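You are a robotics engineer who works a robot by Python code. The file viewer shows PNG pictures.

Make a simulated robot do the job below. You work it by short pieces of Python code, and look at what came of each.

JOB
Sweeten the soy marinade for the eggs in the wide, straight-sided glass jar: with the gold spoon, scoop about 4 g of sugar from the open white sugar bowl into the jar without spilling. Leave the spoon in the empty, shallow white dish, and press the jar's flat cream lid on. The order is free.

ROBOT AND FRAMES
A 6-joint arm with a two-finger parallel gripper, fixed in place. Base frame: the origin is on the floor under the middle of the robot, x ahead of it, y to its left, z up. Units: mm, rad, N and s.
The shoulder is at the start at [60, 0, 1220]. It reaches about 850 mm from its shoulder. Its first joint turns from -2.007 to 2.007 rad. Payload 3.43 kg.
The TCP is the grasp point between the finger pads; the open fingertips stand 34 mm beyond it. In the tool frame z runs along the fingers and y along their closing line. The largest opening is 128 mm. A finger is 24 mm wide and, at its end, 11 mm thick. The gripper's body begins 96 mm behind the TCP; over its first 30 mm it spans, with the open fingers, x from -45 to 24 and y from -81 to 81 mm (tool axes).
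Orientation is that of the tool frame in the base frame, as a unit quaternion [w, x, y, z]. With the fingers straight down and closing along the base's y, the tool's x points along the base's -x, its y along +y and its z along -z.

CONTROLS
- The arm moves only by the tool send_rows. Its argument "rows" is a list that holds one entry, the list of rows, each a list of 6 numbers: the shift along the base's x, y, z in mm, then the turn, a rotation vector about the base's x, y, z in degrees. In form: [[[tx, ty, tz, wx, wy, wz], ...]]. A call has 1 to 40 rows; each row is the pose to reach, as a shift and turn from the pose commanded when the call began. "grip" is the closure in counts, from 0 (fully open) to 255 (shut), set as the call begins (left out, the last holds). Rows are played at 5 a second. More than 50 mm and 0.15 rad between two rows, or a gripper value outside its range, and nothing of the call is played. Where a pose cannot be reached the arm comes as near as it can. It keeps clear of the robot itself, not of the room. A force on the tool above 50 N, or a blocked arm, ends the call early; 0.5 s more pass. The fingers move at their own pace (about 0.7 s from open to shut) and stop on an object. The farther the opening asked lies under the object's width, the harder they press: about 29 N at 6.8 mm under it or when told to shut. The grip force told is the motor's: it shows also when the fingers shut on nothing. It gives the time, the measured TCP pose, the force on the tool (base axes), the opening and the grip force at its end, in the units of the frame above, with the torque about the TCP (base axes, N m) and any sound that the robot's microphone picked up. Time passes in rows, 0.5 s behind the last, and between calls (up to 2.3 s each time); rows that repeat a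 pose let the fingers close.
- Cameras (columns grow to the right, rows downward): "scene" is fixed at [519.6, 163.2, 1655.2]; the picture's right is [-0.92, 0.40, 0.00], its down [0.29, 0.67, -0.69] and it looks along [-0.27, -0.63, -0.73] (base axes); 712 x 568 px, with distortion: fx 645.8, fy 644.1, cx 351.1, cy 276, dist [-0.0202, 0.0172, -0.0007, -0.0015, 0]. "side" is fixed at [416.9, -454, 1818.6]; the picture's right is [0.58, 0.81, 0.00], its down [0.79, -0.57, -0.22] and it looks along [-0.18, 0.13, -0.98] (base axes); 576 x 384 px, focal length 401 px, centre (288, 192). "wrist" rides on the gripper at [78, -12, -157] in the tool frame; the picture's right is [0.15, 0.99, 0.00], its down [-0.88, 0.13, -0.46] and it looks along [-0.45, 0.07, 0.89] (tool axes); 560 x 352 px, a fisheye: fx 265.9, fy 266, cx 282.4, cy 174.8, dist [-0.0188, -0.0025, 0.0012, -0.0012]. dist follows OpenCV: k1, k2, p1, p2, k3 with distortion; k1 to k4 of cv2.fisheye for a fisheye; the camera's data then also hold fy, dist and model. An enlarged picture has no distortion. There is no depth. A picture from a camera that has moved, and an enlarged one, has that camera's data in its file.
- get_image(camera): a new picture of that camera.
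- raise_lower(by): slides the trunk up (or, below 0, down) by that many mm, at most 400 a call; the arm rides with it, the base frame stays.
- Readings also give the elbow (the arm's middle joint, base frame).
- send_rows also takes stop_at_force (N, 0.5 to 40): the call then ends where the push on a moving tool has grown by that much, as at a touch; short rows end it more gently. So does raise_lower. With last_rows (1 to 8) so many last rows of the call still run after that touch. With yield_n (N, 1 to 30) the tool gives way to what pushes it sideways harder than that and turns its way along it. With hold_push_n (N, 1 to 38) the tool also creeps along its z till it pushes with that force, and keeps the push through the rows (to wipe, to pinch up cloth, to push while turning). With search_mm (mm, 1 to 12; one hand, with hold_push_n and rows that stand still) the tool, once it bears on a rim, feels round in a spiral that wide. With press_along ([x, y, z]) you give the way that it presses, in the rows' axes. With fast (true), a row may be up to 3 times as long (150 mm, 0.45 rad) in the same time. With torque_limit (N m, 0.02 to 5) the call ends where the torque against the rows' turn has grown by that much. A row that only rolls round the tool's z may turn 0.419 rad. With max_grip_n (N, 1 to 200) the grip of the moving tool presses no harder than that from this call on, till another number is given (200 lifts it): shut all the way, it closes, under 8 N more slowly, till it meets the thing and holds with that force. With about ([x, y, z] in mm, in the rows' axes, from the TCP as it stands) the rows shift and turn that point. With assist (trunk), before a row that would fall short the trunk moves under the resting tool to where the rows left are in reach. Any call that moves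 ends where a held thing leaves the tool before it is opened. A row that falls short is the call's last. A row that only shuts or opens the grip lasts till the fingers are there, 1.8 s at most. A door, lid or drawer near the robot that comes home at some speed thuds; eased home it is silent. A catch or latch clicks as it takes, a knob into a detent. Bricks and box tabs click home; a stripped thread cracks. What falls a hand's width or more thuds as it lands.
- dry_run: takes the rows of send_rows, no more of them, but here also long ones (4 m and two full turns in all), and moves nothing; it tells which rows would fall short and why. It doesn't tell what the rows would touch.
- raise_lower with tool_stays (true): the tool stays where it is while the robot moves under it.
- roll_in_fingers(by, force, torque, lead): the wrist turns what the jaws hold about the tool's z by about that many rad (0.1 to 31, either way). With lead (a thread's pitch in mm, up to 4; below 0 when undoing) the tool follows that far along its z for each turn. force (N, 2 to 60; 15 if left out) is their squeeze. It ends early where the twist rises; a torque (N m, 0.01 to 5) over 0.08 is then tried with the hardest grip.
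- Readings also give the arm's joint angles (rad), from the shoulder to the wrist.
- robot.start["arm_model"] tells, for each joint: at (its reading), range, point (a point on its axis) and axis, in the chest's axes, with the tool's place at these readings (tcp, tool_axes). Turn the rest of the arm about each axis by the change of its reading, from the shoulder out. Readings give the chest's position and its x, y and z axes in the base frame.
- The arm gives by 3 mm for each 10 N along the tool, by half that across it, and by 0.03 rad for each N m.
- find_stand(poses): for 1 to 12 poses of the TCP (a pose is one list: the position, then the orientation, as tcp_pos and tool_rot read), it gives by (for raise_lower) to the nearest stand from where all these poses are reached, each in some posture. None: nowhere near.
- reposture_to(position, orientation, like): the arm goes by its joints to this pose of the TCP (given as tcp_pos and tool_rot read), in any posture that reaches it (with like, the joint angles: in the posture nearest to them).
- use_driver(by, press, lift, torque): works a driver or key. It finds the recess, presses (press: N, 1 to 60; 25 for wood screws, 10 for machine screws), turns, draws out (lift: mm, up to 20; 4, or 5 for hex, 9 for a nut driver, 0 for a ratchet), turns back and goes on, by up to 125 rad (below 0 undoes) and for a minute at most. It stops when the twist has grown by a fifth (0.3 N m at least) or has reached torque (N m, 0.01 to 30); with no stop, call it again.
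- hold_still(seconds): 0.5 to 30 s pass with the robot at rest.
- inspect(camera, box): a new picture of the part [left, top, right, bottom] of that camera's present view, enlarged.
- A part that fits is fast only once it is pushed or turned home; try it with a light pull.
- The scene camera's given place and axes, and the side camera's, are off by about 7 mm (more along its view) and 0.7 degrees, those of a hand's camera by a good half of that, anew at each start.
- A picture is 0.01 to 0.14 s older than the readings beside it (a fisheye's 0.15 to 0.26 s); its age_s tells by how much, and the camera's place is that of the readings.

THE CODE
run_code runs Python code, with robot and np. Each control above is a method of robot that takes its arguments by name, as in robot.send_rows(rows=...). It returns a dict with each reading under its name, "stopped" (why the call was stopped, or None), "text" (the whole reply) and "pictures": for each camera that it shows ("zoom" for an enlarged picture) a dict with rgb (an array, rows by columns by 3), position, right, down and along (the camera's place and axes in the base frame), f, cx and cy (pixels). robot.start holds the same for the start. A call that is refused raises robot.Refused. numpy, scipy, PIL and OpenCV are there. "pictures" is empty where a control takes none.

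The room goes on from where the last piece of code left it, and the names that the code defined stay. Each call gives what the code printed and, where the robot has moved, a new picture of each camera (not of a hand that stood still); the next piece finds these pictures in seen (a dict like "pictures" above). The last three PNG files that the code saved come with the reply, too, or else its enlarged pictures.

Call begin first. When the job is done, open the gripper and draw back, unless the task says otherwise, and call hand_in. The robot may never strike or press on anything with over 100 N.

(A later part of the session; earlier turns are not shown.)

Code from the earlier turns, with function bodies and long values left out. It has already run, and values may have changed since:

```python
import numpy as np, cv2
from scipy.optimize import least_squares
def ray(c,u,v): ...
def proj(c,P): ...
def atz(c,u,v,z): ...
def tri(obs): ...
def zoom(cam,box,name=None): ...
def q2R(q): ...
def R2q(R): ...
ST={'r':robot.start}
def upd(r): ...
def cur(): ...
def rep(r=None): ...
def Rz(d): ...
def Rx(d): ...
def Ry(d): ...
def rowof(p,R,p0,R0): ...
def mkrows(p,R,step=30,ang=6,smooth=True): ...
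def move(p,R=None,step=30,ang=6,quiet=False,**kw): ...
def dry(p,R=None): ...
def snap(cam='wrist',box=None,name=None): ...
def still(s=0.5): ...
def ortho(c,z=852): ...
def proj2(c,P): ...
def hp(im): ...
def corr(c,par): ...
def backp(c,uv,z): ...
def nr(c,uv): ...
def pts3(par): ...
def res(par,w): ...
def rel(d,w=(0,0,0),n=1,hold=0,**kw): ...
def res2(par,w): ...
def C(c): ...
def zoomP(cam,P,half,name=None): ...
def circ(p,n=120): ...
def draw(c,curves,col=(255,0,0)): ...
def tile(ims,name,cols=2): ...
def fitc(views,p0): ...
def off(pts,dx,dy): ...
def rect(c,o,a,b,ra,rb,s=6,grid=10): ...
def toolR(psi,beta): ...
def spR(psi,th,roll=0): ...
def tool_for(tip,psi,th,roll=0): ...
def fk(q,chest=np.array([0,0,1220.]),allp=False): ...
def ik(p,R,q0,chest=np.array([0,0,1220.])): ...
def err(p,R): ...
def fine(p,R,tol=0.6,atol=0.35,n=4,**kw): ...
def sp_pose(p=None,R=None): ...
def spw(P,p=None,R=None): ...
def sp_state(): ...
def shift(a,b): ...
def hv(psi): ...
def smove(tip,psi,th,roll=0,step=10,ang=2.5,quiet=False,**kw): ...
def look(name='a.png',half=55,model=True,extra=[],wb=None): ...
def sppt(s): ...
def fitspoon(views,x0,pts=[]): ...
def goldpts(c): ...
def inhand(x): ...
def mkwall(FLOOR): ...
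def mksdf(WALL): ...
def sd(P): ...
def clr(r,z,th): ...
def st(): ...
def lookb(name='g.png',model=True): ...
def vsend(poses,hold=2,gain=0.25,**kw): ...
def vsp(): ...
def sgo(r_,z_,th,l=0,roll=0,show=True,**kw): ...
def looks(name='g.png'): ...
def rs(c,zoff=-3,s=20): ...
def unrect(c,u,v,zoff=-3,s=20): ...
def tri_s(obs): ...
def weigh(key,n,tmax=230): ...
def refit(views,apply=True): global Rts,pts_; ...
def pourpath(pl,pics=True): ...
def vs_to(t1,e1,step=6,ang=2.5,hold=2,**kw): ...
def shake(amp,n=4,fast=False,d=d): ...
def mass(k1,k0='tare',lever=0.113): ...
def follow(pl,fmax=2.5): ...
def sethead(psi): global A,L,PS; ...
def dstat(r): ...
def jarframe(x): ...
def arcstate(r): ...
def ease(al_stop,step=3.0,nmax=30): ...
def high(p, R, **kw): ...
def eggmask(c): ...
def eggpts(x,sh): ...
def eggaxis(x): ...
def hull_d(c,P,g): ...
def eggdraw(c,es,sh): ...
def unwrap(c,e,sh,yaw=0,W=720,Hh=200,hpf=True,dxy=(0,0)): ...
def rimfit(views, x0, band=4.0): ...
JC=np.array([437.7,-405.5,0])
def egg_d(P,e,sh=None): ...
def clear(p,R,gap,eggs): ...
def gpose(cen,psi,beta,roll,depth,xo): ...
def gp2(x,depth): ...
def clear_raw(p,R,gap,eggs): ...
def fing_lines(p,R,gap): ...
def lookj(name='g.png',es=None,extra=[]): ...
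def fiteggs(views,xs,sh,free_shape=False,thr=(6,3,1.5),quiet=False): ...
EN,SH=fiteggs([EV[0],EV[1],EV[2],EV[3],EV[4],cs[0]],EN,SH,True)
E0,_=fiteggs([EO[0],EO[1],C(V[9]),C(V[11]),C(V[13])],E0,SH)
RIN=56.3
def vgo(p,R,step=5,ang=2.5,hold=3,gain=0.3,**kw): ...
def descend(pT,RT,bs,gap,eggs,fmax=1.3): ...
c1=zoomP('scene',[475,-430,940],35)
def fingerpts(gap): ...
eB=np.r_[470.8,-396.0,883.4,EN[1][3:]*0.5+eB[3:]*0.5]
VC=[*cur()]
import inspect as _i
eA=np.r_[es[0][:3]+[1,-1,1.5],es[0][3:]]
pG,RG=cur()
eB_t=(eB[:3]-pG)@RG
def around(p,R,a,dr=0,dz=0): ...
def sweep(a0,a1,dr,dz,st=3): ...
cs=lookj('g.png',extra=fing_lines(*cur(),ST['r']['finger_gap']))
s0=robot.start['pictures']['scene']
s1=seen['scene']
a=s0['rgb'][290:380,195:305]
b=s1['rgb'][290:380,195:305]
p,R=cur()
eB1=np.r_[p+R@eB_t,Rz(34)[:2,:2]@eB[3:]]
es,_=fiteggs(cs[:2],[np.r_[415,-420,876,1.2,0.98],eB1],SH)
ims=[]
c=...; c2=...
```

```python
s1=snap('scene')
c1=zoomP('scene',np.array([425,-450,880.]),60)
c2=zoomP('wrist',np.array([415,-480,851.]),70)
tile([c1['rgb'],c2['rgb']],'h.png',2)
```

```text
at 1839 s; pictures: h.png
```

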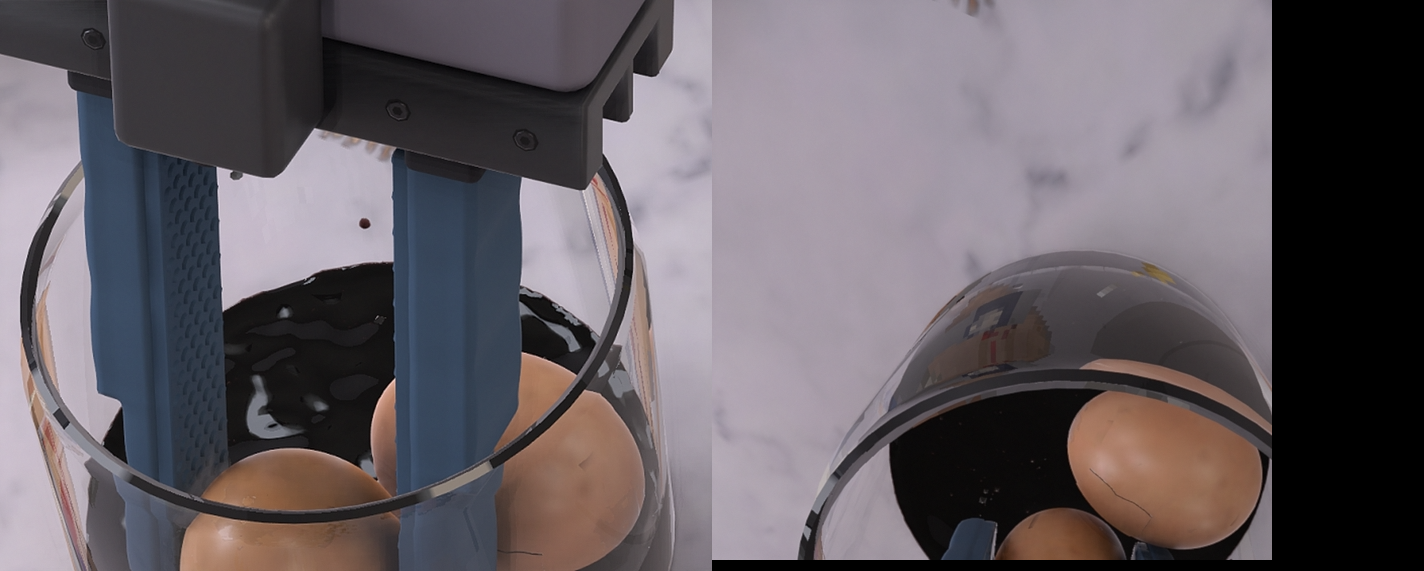

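```python
r=sweep(34,66,-3,4,st=2.5);rep();print(r.get('mean force'),clear(*cur(),44.7,[eA]), (cur()[0]-around(pG,RG,66,-3,4)[0]))
cs=lookj('g.png',extra=fing_lines(*cur(),ST['r']['finger_gap']))
```

```text
t 1845.2 tcp [439.1, -388.4, 913.5] q [0.096, -0.656, 0.745, 0.078] F [0.4, -0.3, -0.6] T [-0.01, -0.05, -0.02] gap 44.7 2.6 j [0.881, 1.312, 0.0, 0.726, 0.195, 1.272, -2.398] stop None
[-0.1, 0.0, -0.73] [6.1, -1.5, 54.9, 877.3] [-1.78 -0.55  0.4 ]
at 1846 s; pictures: scene, wrist, side, g.png
```

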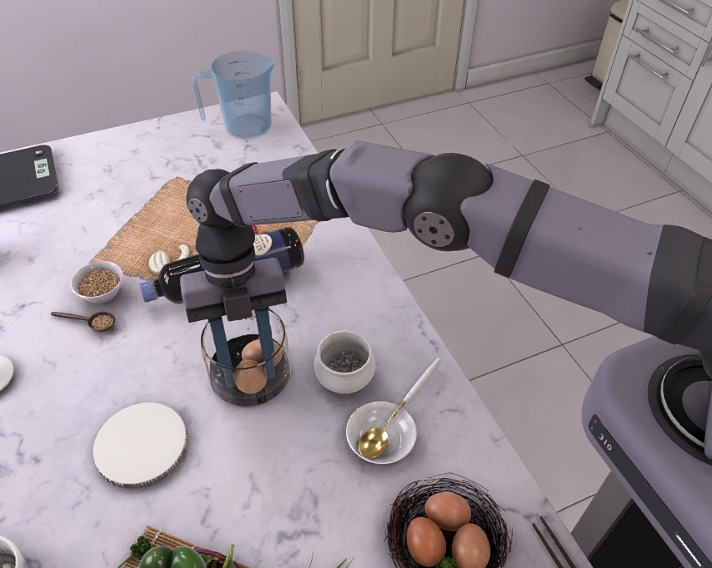

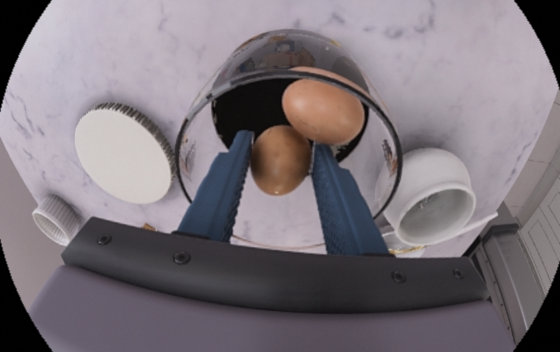

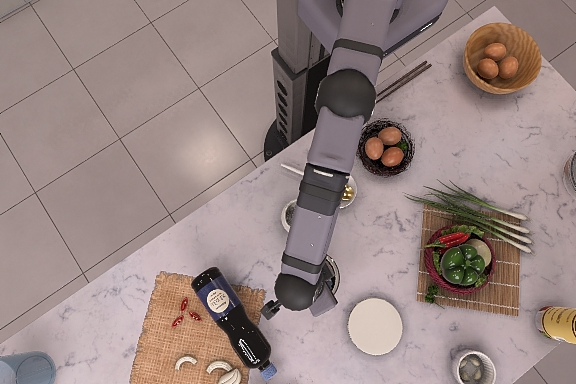

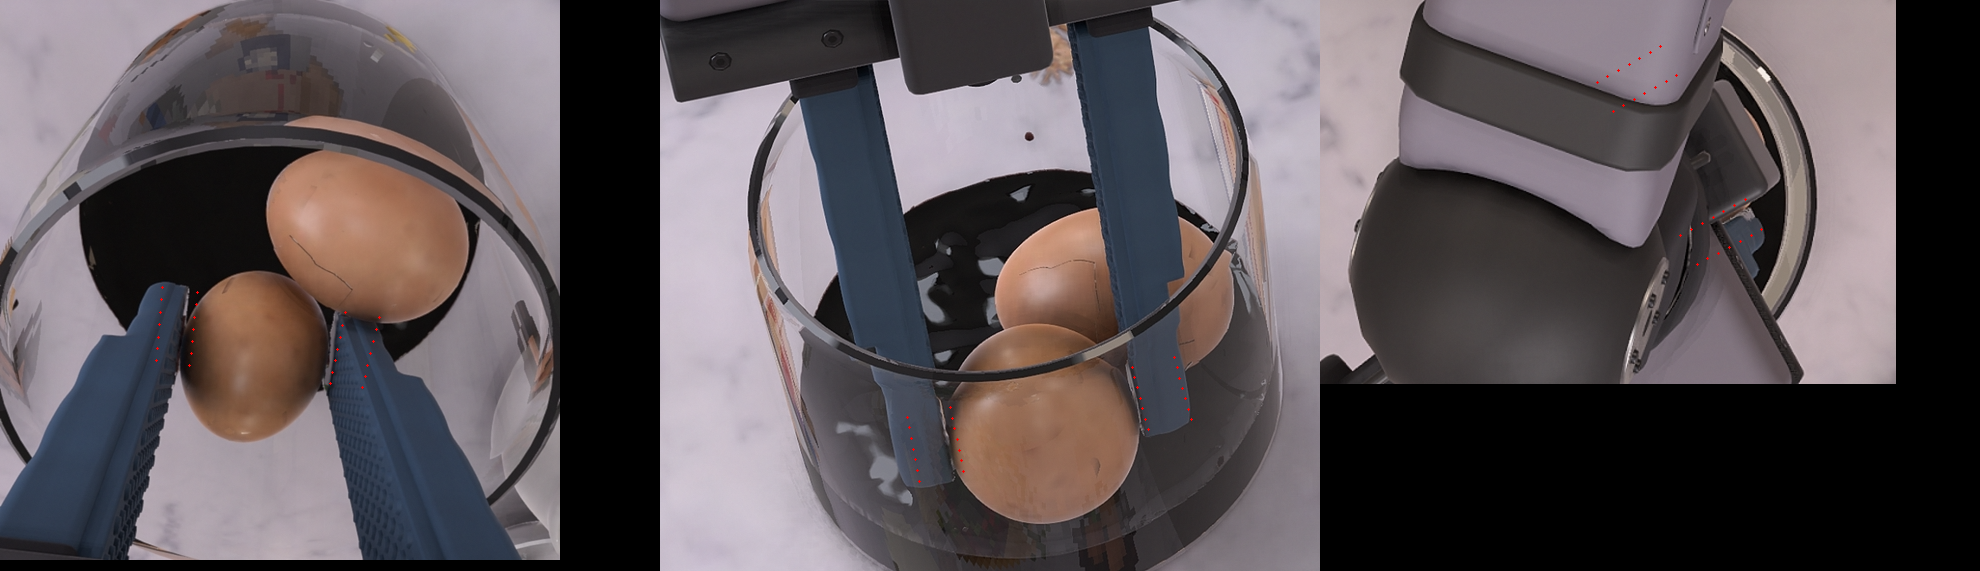

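```python
p,R=cur()
eB1=np.r_[p+R@eB_t,Rz(66)[:2,:2]@eB[3:]]
es,_=fiteggs(cs[:2],[np.r_[415,-410,876,0.9,1.2],eB1],SH)
ims=[]
for c in cs[:2]:
    c2=dict(c);c2['rgb']=eggdraw(c,es,SH);ims.append(c2['rgb'][:,:660])
tile(ims,'g.png',3)
print('B in tool',(es[1][:3]-p)@R,'axis in tool',eggaxis(es[1])@R,'rho',np.linalg.norm((es[1][:3]-JC)[:2]),'az',np.degrees(np.arctan2(*(es[1][:3]-JC)[1::-1])))
tile([unwrap(cs[0],es[1],SH),unwrap(cs[1],es[1],SH),unwrap(cs[0],es[0],SH),unwrap(cs[1],es[0],SH)],'h.png',2)
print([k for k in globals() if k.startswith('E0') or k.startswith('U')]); print(E0)
```

```text
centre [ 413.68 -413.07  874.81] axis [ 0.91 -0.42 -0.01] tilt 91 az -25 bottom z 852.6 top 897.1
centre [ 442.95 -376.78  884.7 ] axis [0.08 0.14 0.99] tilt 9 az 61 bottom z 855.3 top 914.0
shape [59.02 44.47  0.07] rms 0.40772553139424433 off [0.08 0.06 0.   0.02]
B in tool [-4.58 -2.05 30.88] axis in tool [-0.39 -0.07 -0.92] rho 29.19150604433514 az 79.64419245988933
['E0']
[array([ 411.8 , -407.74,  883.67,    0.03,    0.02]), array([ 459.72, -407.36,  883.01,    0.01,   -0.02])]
at 1846 s; pictures: g.png, h.png
```

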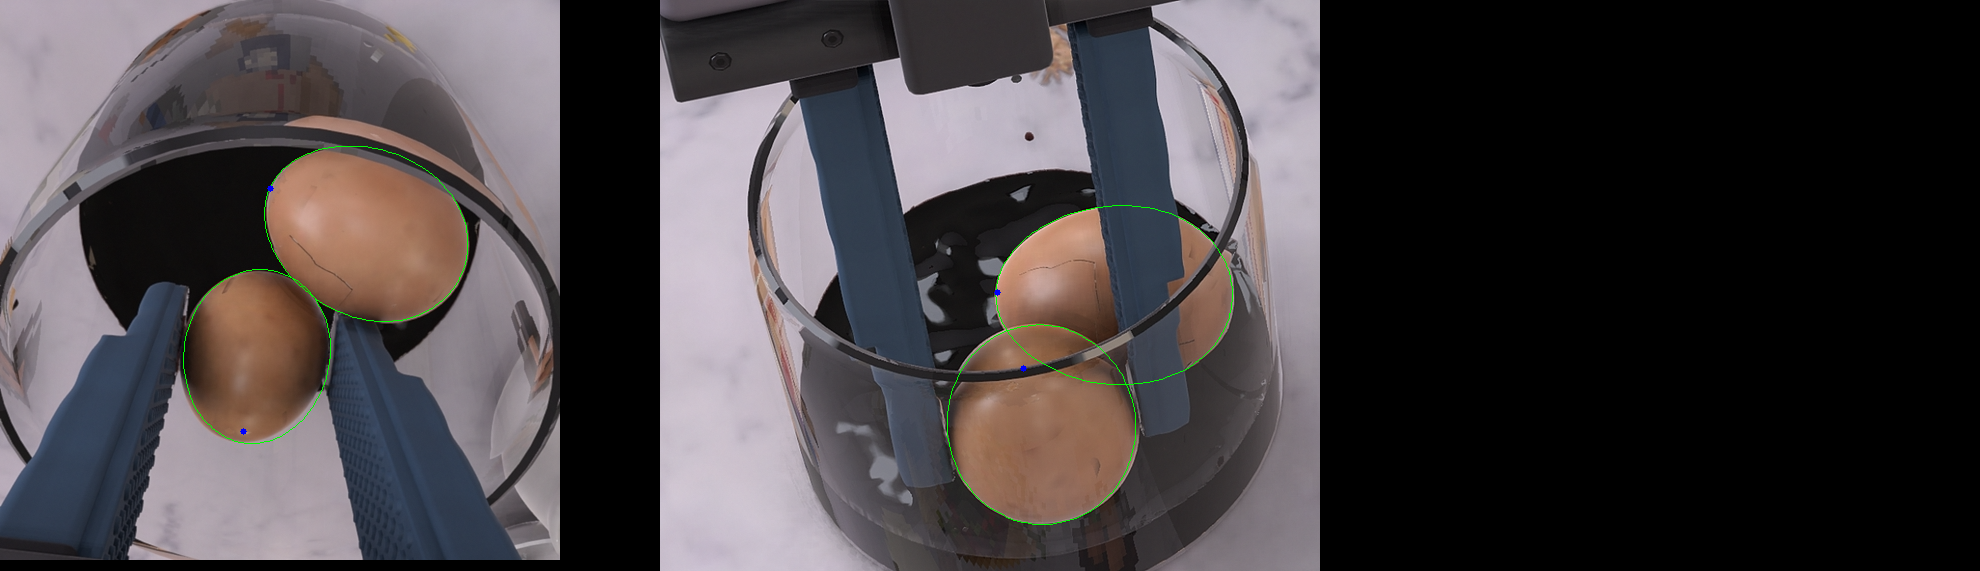

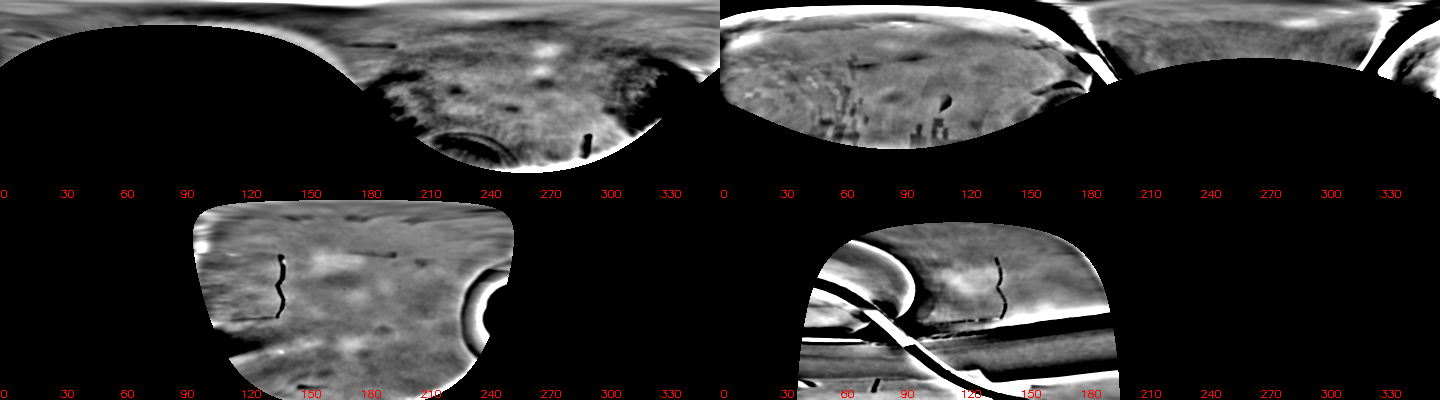

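```python
eBn=es[1].copy();eBt2=(eBn[:3]-p)@R
azB=80
r=vgo(VC[0]+hv(azB)*3.0,VC[1],step=1.5,hold=6,stop_at_force=2.5);print(cur()[0],r.get('mean force'),clear(*cur(),44.7,[eA]))
for k in range(6):
    r=vgo(VC[0]+[0,0,-1.0],VC[1],step=1,hold=8,gain=0.1,stop_at_force=2.5);p,R=cur();print(p,p+R@eBt2,r.get('mean force'),r['finger_gap'],r['stopped'])
    if r['stopped'] or r['mean force'][2]>-0.1: break
cs=lookj('g.png',extra=fing_lines(*cur(),ST['r']['finger_gap']))
```

```text
[ 441.1 -386.6  913.5] [0.07, -0.16, -0.48] [4.1, -0.4, 54.9, 877.3]
[ 441.2 -386.7  911.5] [ 445.05 -375.08  882.7 ] [0.23, -0.16, -0.7] 44.7 None
[ 440.9 -384.5  912.5] [ 444.75 -372.88  883.7 ] [0.12, 0.09, -0.57] 44.7 None
[ 441.  -385.8  909.7] [ 444.85 -374.18  880.9 ] [0.15, 0.03, -0.27] 44.7 None
[ 441.2 -385.9  909.3] [ 445.05 -374.28  880.5 ] [-0.23, -0.18, -0.05] 44.7 None
at 1859 s; pictures: scene, wrist, side, g.png
```

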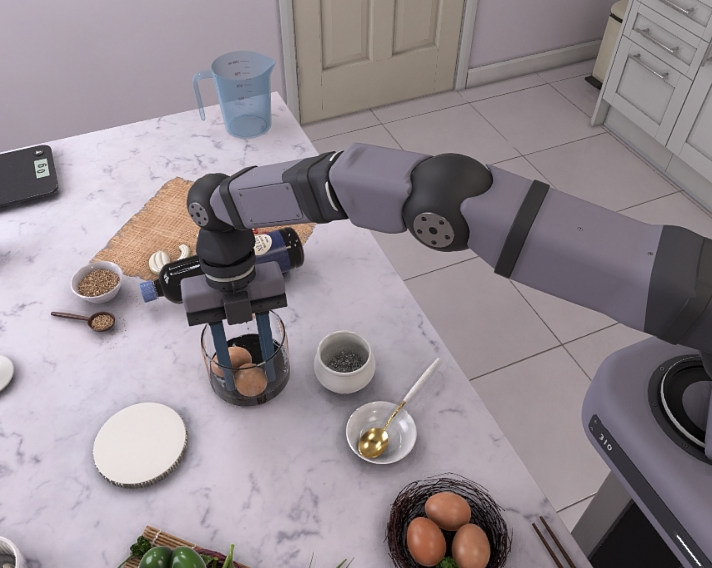

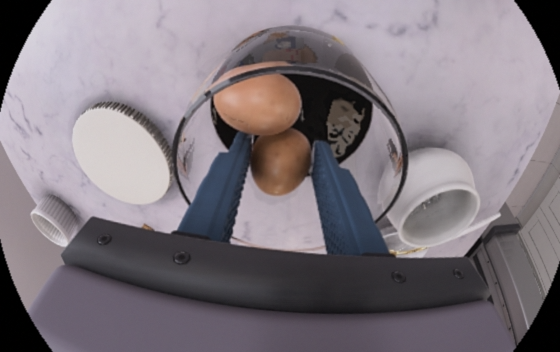

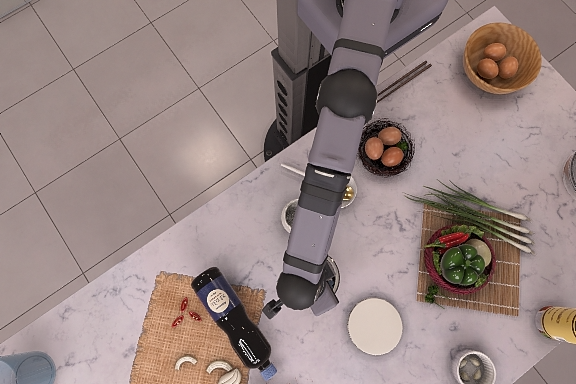

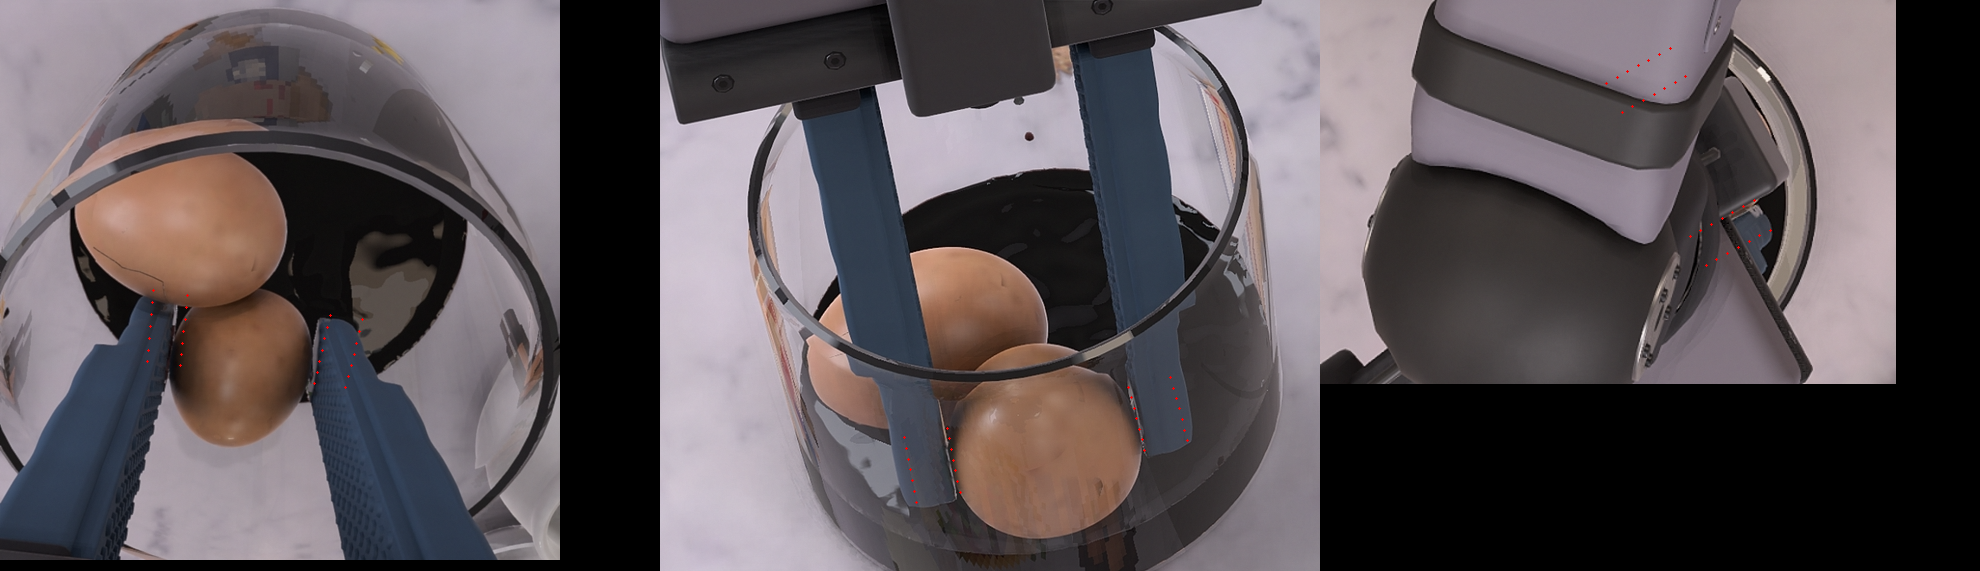

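```python
p,R=cur()
def fitshow(cs,e0s,name='g.png',views=(0,1)):
    es,_=fiteggs([cs[i] for i in views],e0s,SH)
    ims=[]
    for c in cs:
        ims.append(eggdraw(c,es,SH)[:,:660])
    tile(ims,name,3)
    for e in es:
        print('rho %.1f az %.0f  wallgap %.1f'%(np.linalg.norm((e[:3]-JC)[:2]),np.degrees(np.arctan2(*(e[:3]-JC)[1::-1])),RIN-np.hypot(*(eggpts(e,SH)-JC)[:,:2].T).max()))
    return es
es=fitshow(cs,[np.r_[458,-420,876,0.3,1.5],np.r_[445,-374,883,eBn[3:]]])
print(clear(p,R,48.7,es))
```

```text
centre [ 460.82 -417.67  875.54] axis [0.97 0.11 0.21] tilt 78 az 7 bottom z 852.5 top 897.8
centre [ 444.82 -373.32  881.97] axis [0.27 0.2  0.94] tilt 20 az 37 bottom z 853.1 top 910.6
shape [59.03 44.47  0.07] rms 0.4545367340645139 off [-0.52 -0.23  0.03  0.02]
rho 26.1 az -28  wallgap 2.6
rho 33.0 az 78  wallgap 1.0
[2.2, 2.1, 0.3, 50.7, 873.1]
at 1859 s; pictures: g.png
```

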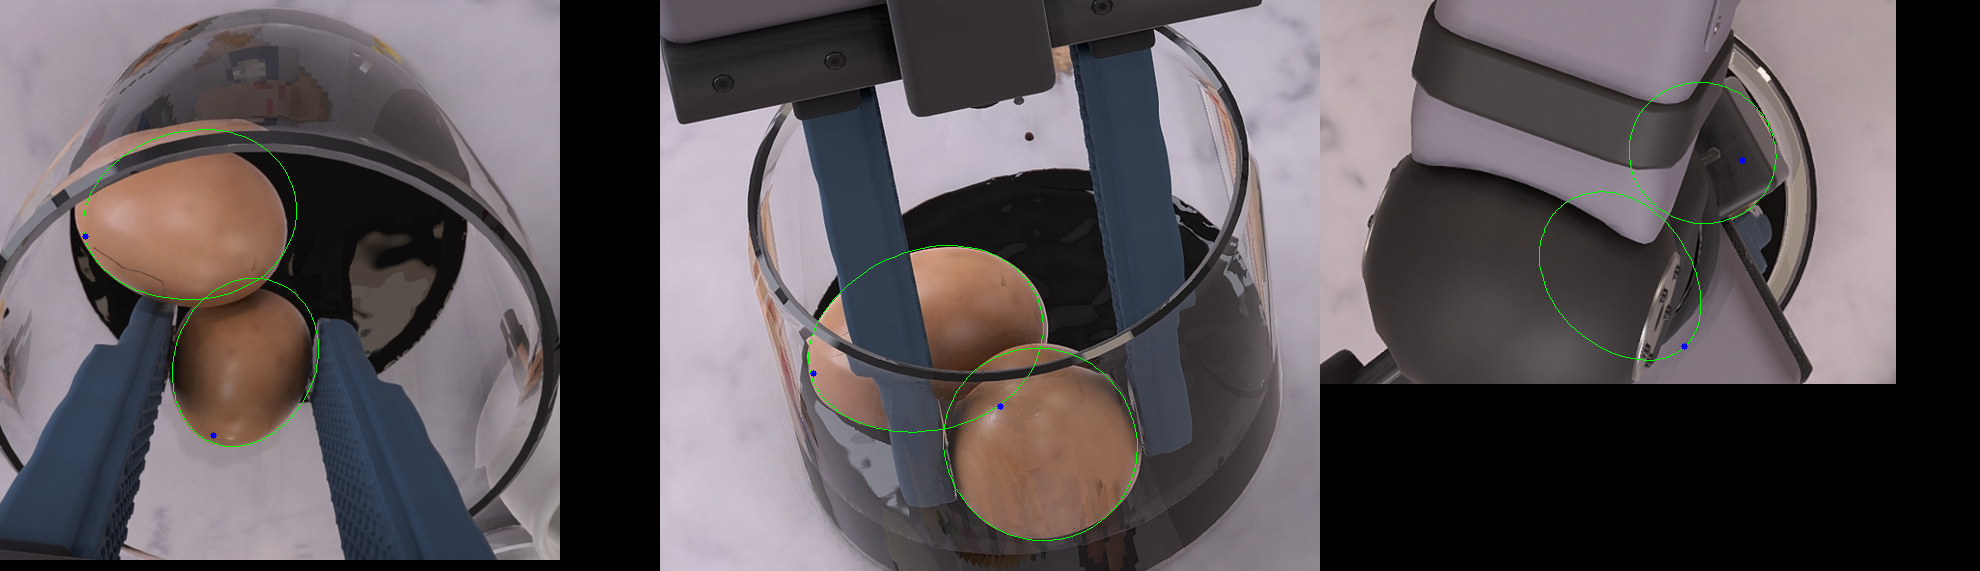

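```python
cs=lookj('g.png')
es=fitshow(cs,[np.r_[460,-420,876,0.0,1.45],np.r_[445,-374,882,-0.2,0.06]])
```

```text
centre [ 461.36 -416.64  875.99] axis [0.98 0.19 0.09] tilt 85 az 11 bottom z 853.5 top 898.2
centre [ 444.67 -373.29  881.61] axis [0.24 0.2  0.95] tilt 18 az 40 bottom z 852.6 top 910.4
shape [59.03 44.47  0.07] rms 0.4487621489561482 off [-0.62 -0.07  0.02  0.01]
rho 26.1 az -25  wallgap 2.5
rho 33.0 az 78  wallgap 1.0
at 1862 s; pictures: g.png
```

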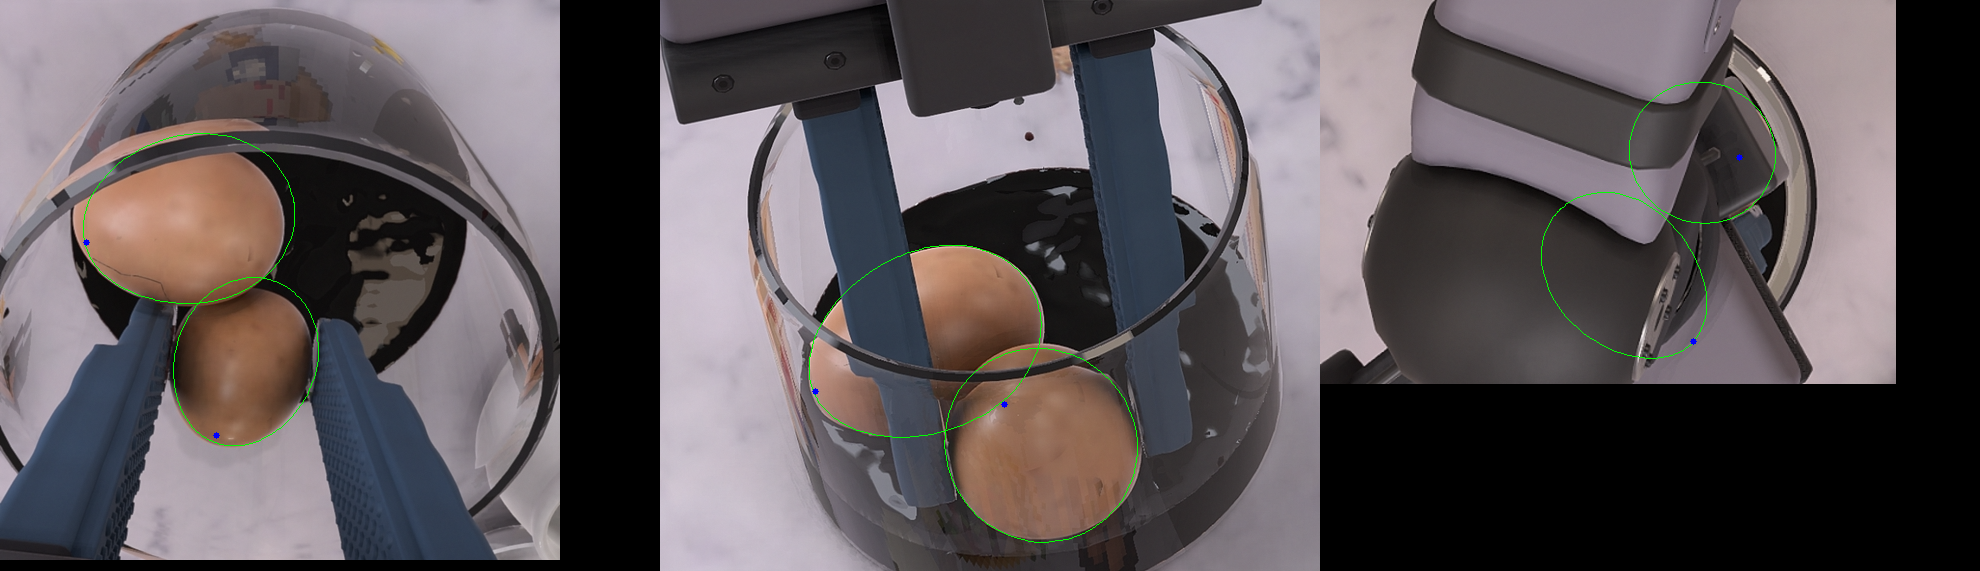

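```python
src=_i.getsource(fiteggs).replace("1.5 if c['cam']=='wrist'","0.12 if c['cam']=='wrist'").replace("    print('shape',s_","    ST['off']=x[5*ne+3:];print('shape',s_").replace("def fiteggs(","def fiteggs2(")
exec(src)
def fitshow(cs,e0s,name='g.png',views=(0,1),thr=(6,4,2.5,1.2)):
    es,_=fiteggs2([cs[i] for i in views],e0s,SH,thr=thr)
    ims=[]
    for i,c in enumerate(cs):
        c2=dict(c)
        if i in views:
            k=list(views).index(i);c2['position']=c['position']-ST['off'][2*k]*c['right']-ST['off'][2*k+1]*c['down']
        ims.append(eggdraw(c2,es,SH)[:,:660])
    tile(ims,name,3)
    for e in es:
        print('rho %.1f az %.0f  wallgap %.1f'%(np.linalg.norm((e[:3]-JC)[:2]),np.degrees(np.arctan2(*(e[:3]-JC)[1::-1])),RIN-np.hypot(*(eggpts(e,SH)-JC)[:,:2].T).max()))
    return es
es=fitshow(cs,[es[0],np.r_[445,-374,882,-0.2,0.06]])
```

```text
centre [ 460.42 -425.53  864.06] axis [ 0.99  0.09 -0.06] tilt 93 az 5 bottom z 841.9 top 886.5
centre [ 443.07 -379.99  868.68] axis [0.22 0.47 0.85] tilt 31 az 65 bottom z 840.7 top 896.1
shape [59.03 44.47  0.07] rms 0.39431934886111775 off [ 0.08 -0.18  0.    0.01]
rho 30.3 az -41  wallgap -0.3
rho 26.1 az 78  wallgap 6.5
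at 1862 s; pictures: g.png
```

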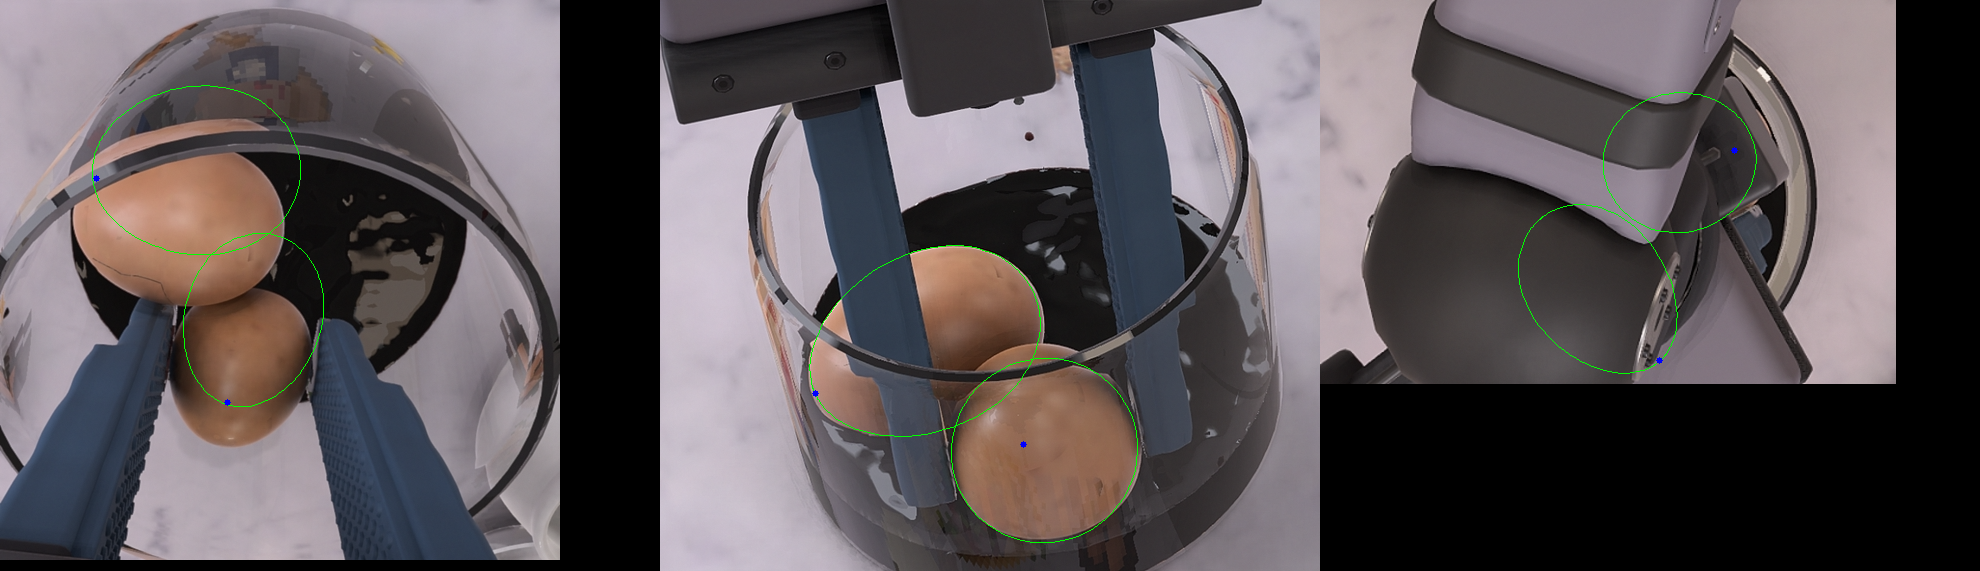

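```python
def regrim(c,band=6.0,quiet=False):
    x=np.array([JC[0],JC[1],944.5]);Rr=58.2
    g=cv2.GaussianBlur(cv2.cvtColor(c['rgb'],cv2.COLOR_RGB2GRAY).astype(np.float32),(0,0),1.0)
    for it in range(3):
        pts=[]
        for a in np.linspace(0,2*np.pi,144,endpoint=False):
            rs_=Rr+np.arange(band,-band,-0.1);P=np.stack([x[0]+rs_*np.cos(a),x[1]+rs_*np.sin(a),np.full(len(rs_),x[2])],1);uv=proj2(c,P)
            if uv.min()<2 or uv[:,0].max()>g.shape[1]-3 or uv[:,1].max()>g.shape[0]-3: continue
            pr=cv2.remap(g,uv[:,:1].astype(np.float32),uv[:,1:].astype(np.float32),cv2.INTER_LINEAR)[:,0];dg=pr[3:]-pr[:-3];i=dg.argmin()
            if dg[i]<-10: pts.append((uv[i+1]+uv[i+2])/2)
        x0=np.array([JC[0],JC[1],944.5])
        def f(q): return np.r_[np.linalg.norm(backp(c,pts,q[2])[:,:2]-q[:2],axis=1)-Rr,(q-x0)@c['along']*1.0]
        s=least_squares(f,x,loss='cauchy',f_scale=0.4);x=s.x;band=max(2,band*0.6)
    c2=dict(c);c2['position']=c['position']-(x-x0)
    if not quiet: print(c['cam'],'rim offset',x-x0,len(pts),np.median(np.abs(s.fun)))
    return c2
def fitshow(cs,e0s,name='g.png',views=(0,1),thr=(5,3,1.5),reg=True):
    cs=[regrim(c) if (reg and c['cam']=='wrist') else c for c in cs]
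    es,_=fiteggs([cs[i] for i in views],e0s,SH,thr=thr)
    tile([draw(dict(c,rgb=eggdraw(c,es,SH)),[circ([JC[0],JC[1],944.5,58.2],60)])[:,:660] for c in cs],name,3)
    for e in es:
        print('rho %.1f az %.0f  wallgap %.1f'%(np.linalg.norm((e[:3]-JC)[:2]),np.degrees(np.arctan2(*(e[:3]-JC)[1::-1])),RIN-np.hypot(*(eggpts(e,SH)-JC)[:,:2].T).max()))
    return es,cs
regrim(cs[1])
es,cr=fitshow(cs,[np.r_[461,-417,876,-0.28,1.46],np.r_[445,-374,882,-0.2,0.06]])
```

```text
scene rim offset [-0.29  0.03 -0.05] 101 0.022514772710305664
wrist rim offset [ 2.15  0.79 -1.5 ] 56 0.06735722055896076
centre [ 461.42 -416.82  875.71] axis [ 1.    0.06 -0.05] tilt 93 az 3 bottom z 853.5 top 898.1
centre [ 443.94 -373.21  879.76] axis [0.11 0.39 0.91] tilt 24 az 74 bottom z 851.1 top 908.0
shape [59.02 44.47  0.07] rms 0.45241998185829013 off [-0.98  0.67  0.02 -0.03]
rho 26.3 az -26  wallgap 1.7
rho 32.9 az 79  wallgap 0.4
at 1862 s; pictures: g.png
```

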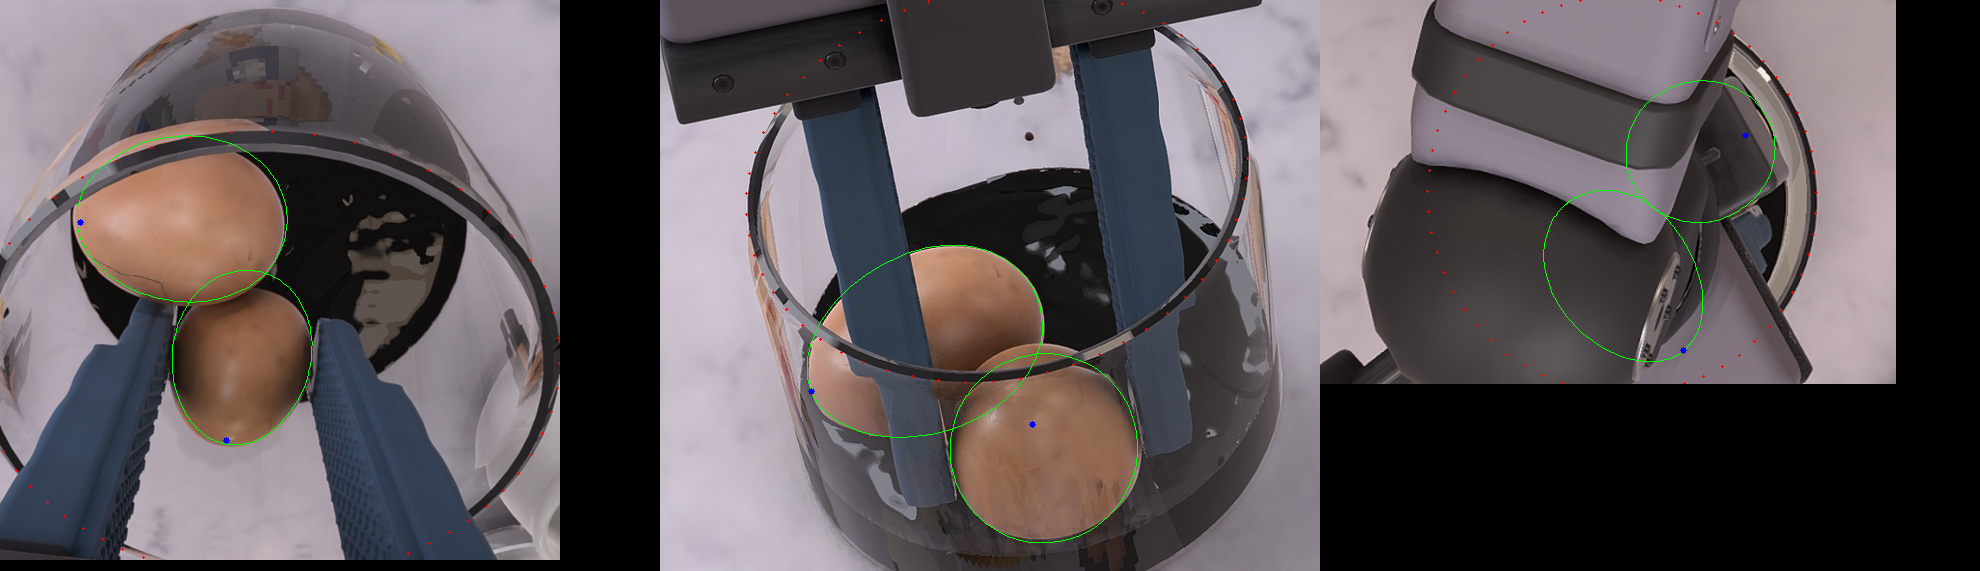

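```python
r=vgo(VC[0],VC[1],hold=6,gain=0,grip=157);rep();print(r.get('mean force'))
cs=lookj('g.png')
```

```text
t 1866.5 tcp [441.3, -385.9, 909.3] q [0.096, -0.659, 0.742, 0.078] F [0.0, 0.1, 0.1] T [-0.03, -0.04, -0.01] gap 49.6 0.2 j [0.876, 1.312, 0.0, 0.738, 0.195, 1.262, -2.403] stop None
[-0.04, -0.03, 0.12]
at 1867 s; pictures: scene, wrist, side, g.png
```

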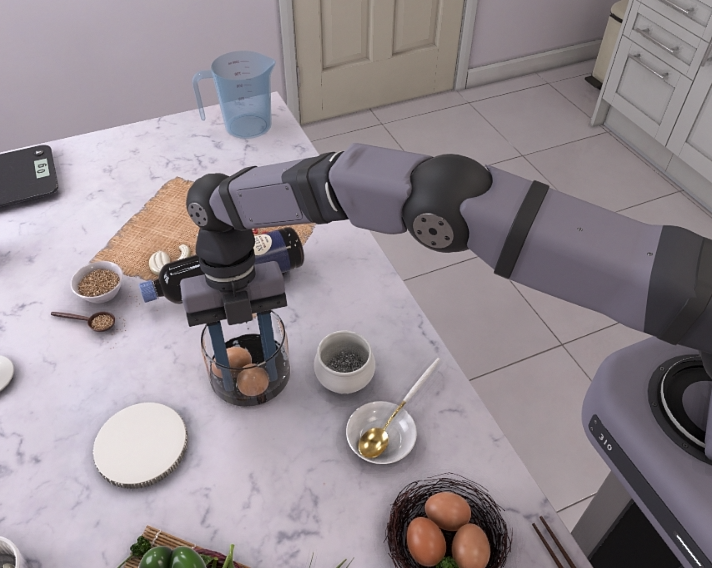

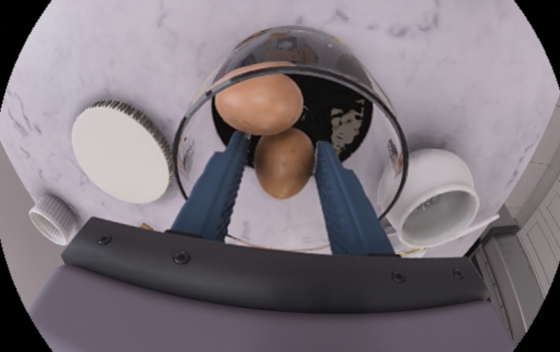

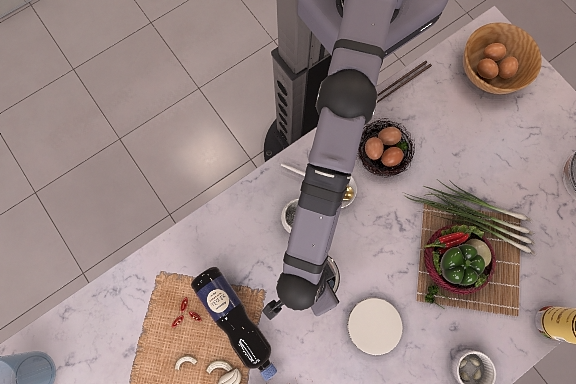

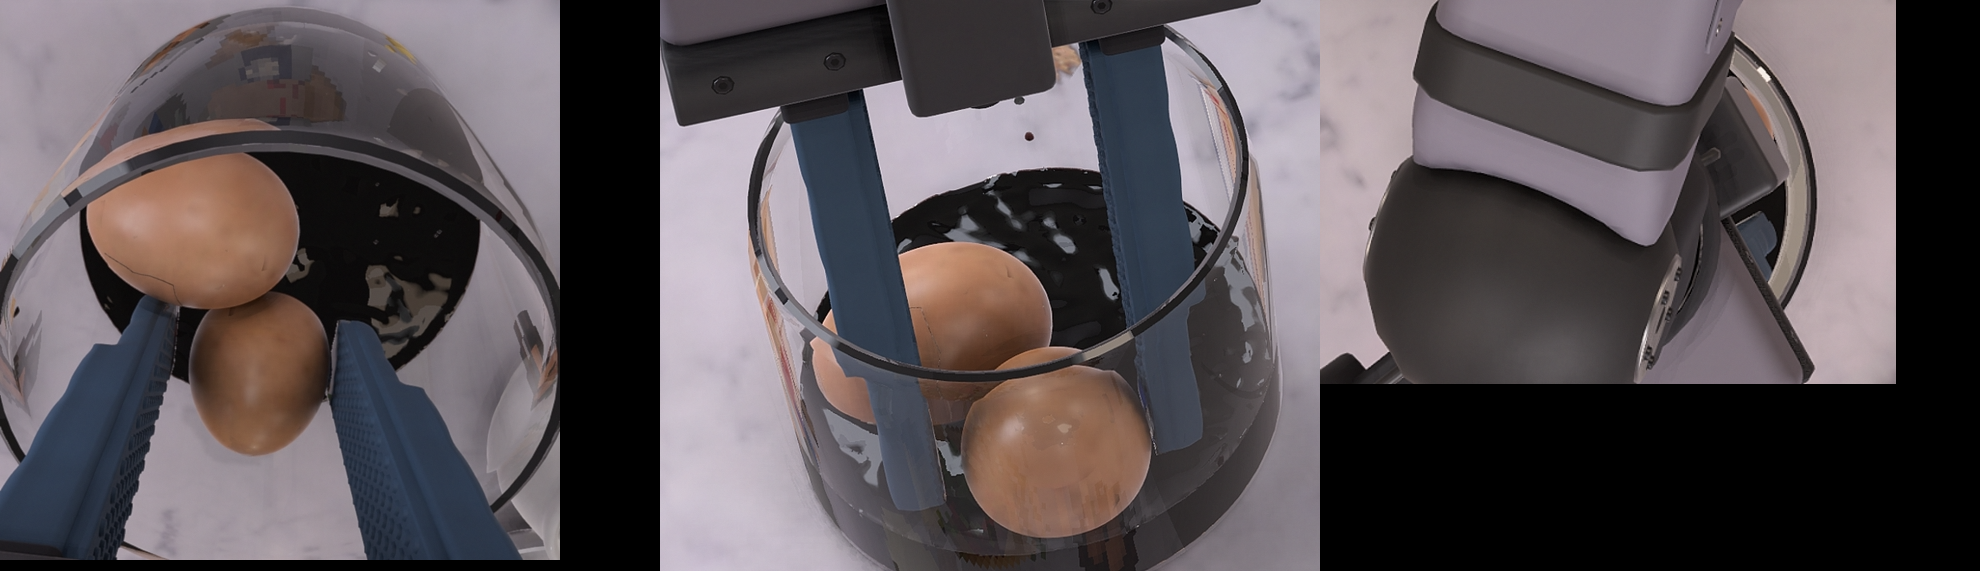

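```python
R_=VC[1].copy()
r=vgo(VC[0]-R_[:,2]*30,R_,step=2,hold=2,stop_at_force=3);rep()
cs1=lookj('g1.png')
r=vgo(VC[0]-R_[:,2]*25+[0,0,25],R_,step=5,hold=2,stop_at_force=3);rep();print(clear(*cur(),49.6,[eA]))
cs=lookj('g.png')
```

```text
t 1873.3 tcp [439.8, -392.0, 938.4] q [0.096, -0.659, 0.742, 0.078] F [-0.6, 0.3, -0.5] T [-0.02, 0.01, 0.01] gap 49.3 0.0 j [0.885, 1.272, 0.0, 0.721, 0.19, 1.319, -2.402] stop None
t 1877.4 tcp [438.9, -397.6, 988.7] q [0.097, -0.656, 0.745, 0.078] F [0.2, -0.9, 0.6] T [-0.01, 0.01, 0.0] gap 49.3 0.2 j [0.894, 1.204, 0.0, 0.686, 0.187, 1.419, -2.382] stop None
[99.0, 56.0, 129.9, 952.4]
at 1878 s; pictures: scene, wrist, side, g1.png, g.png
```

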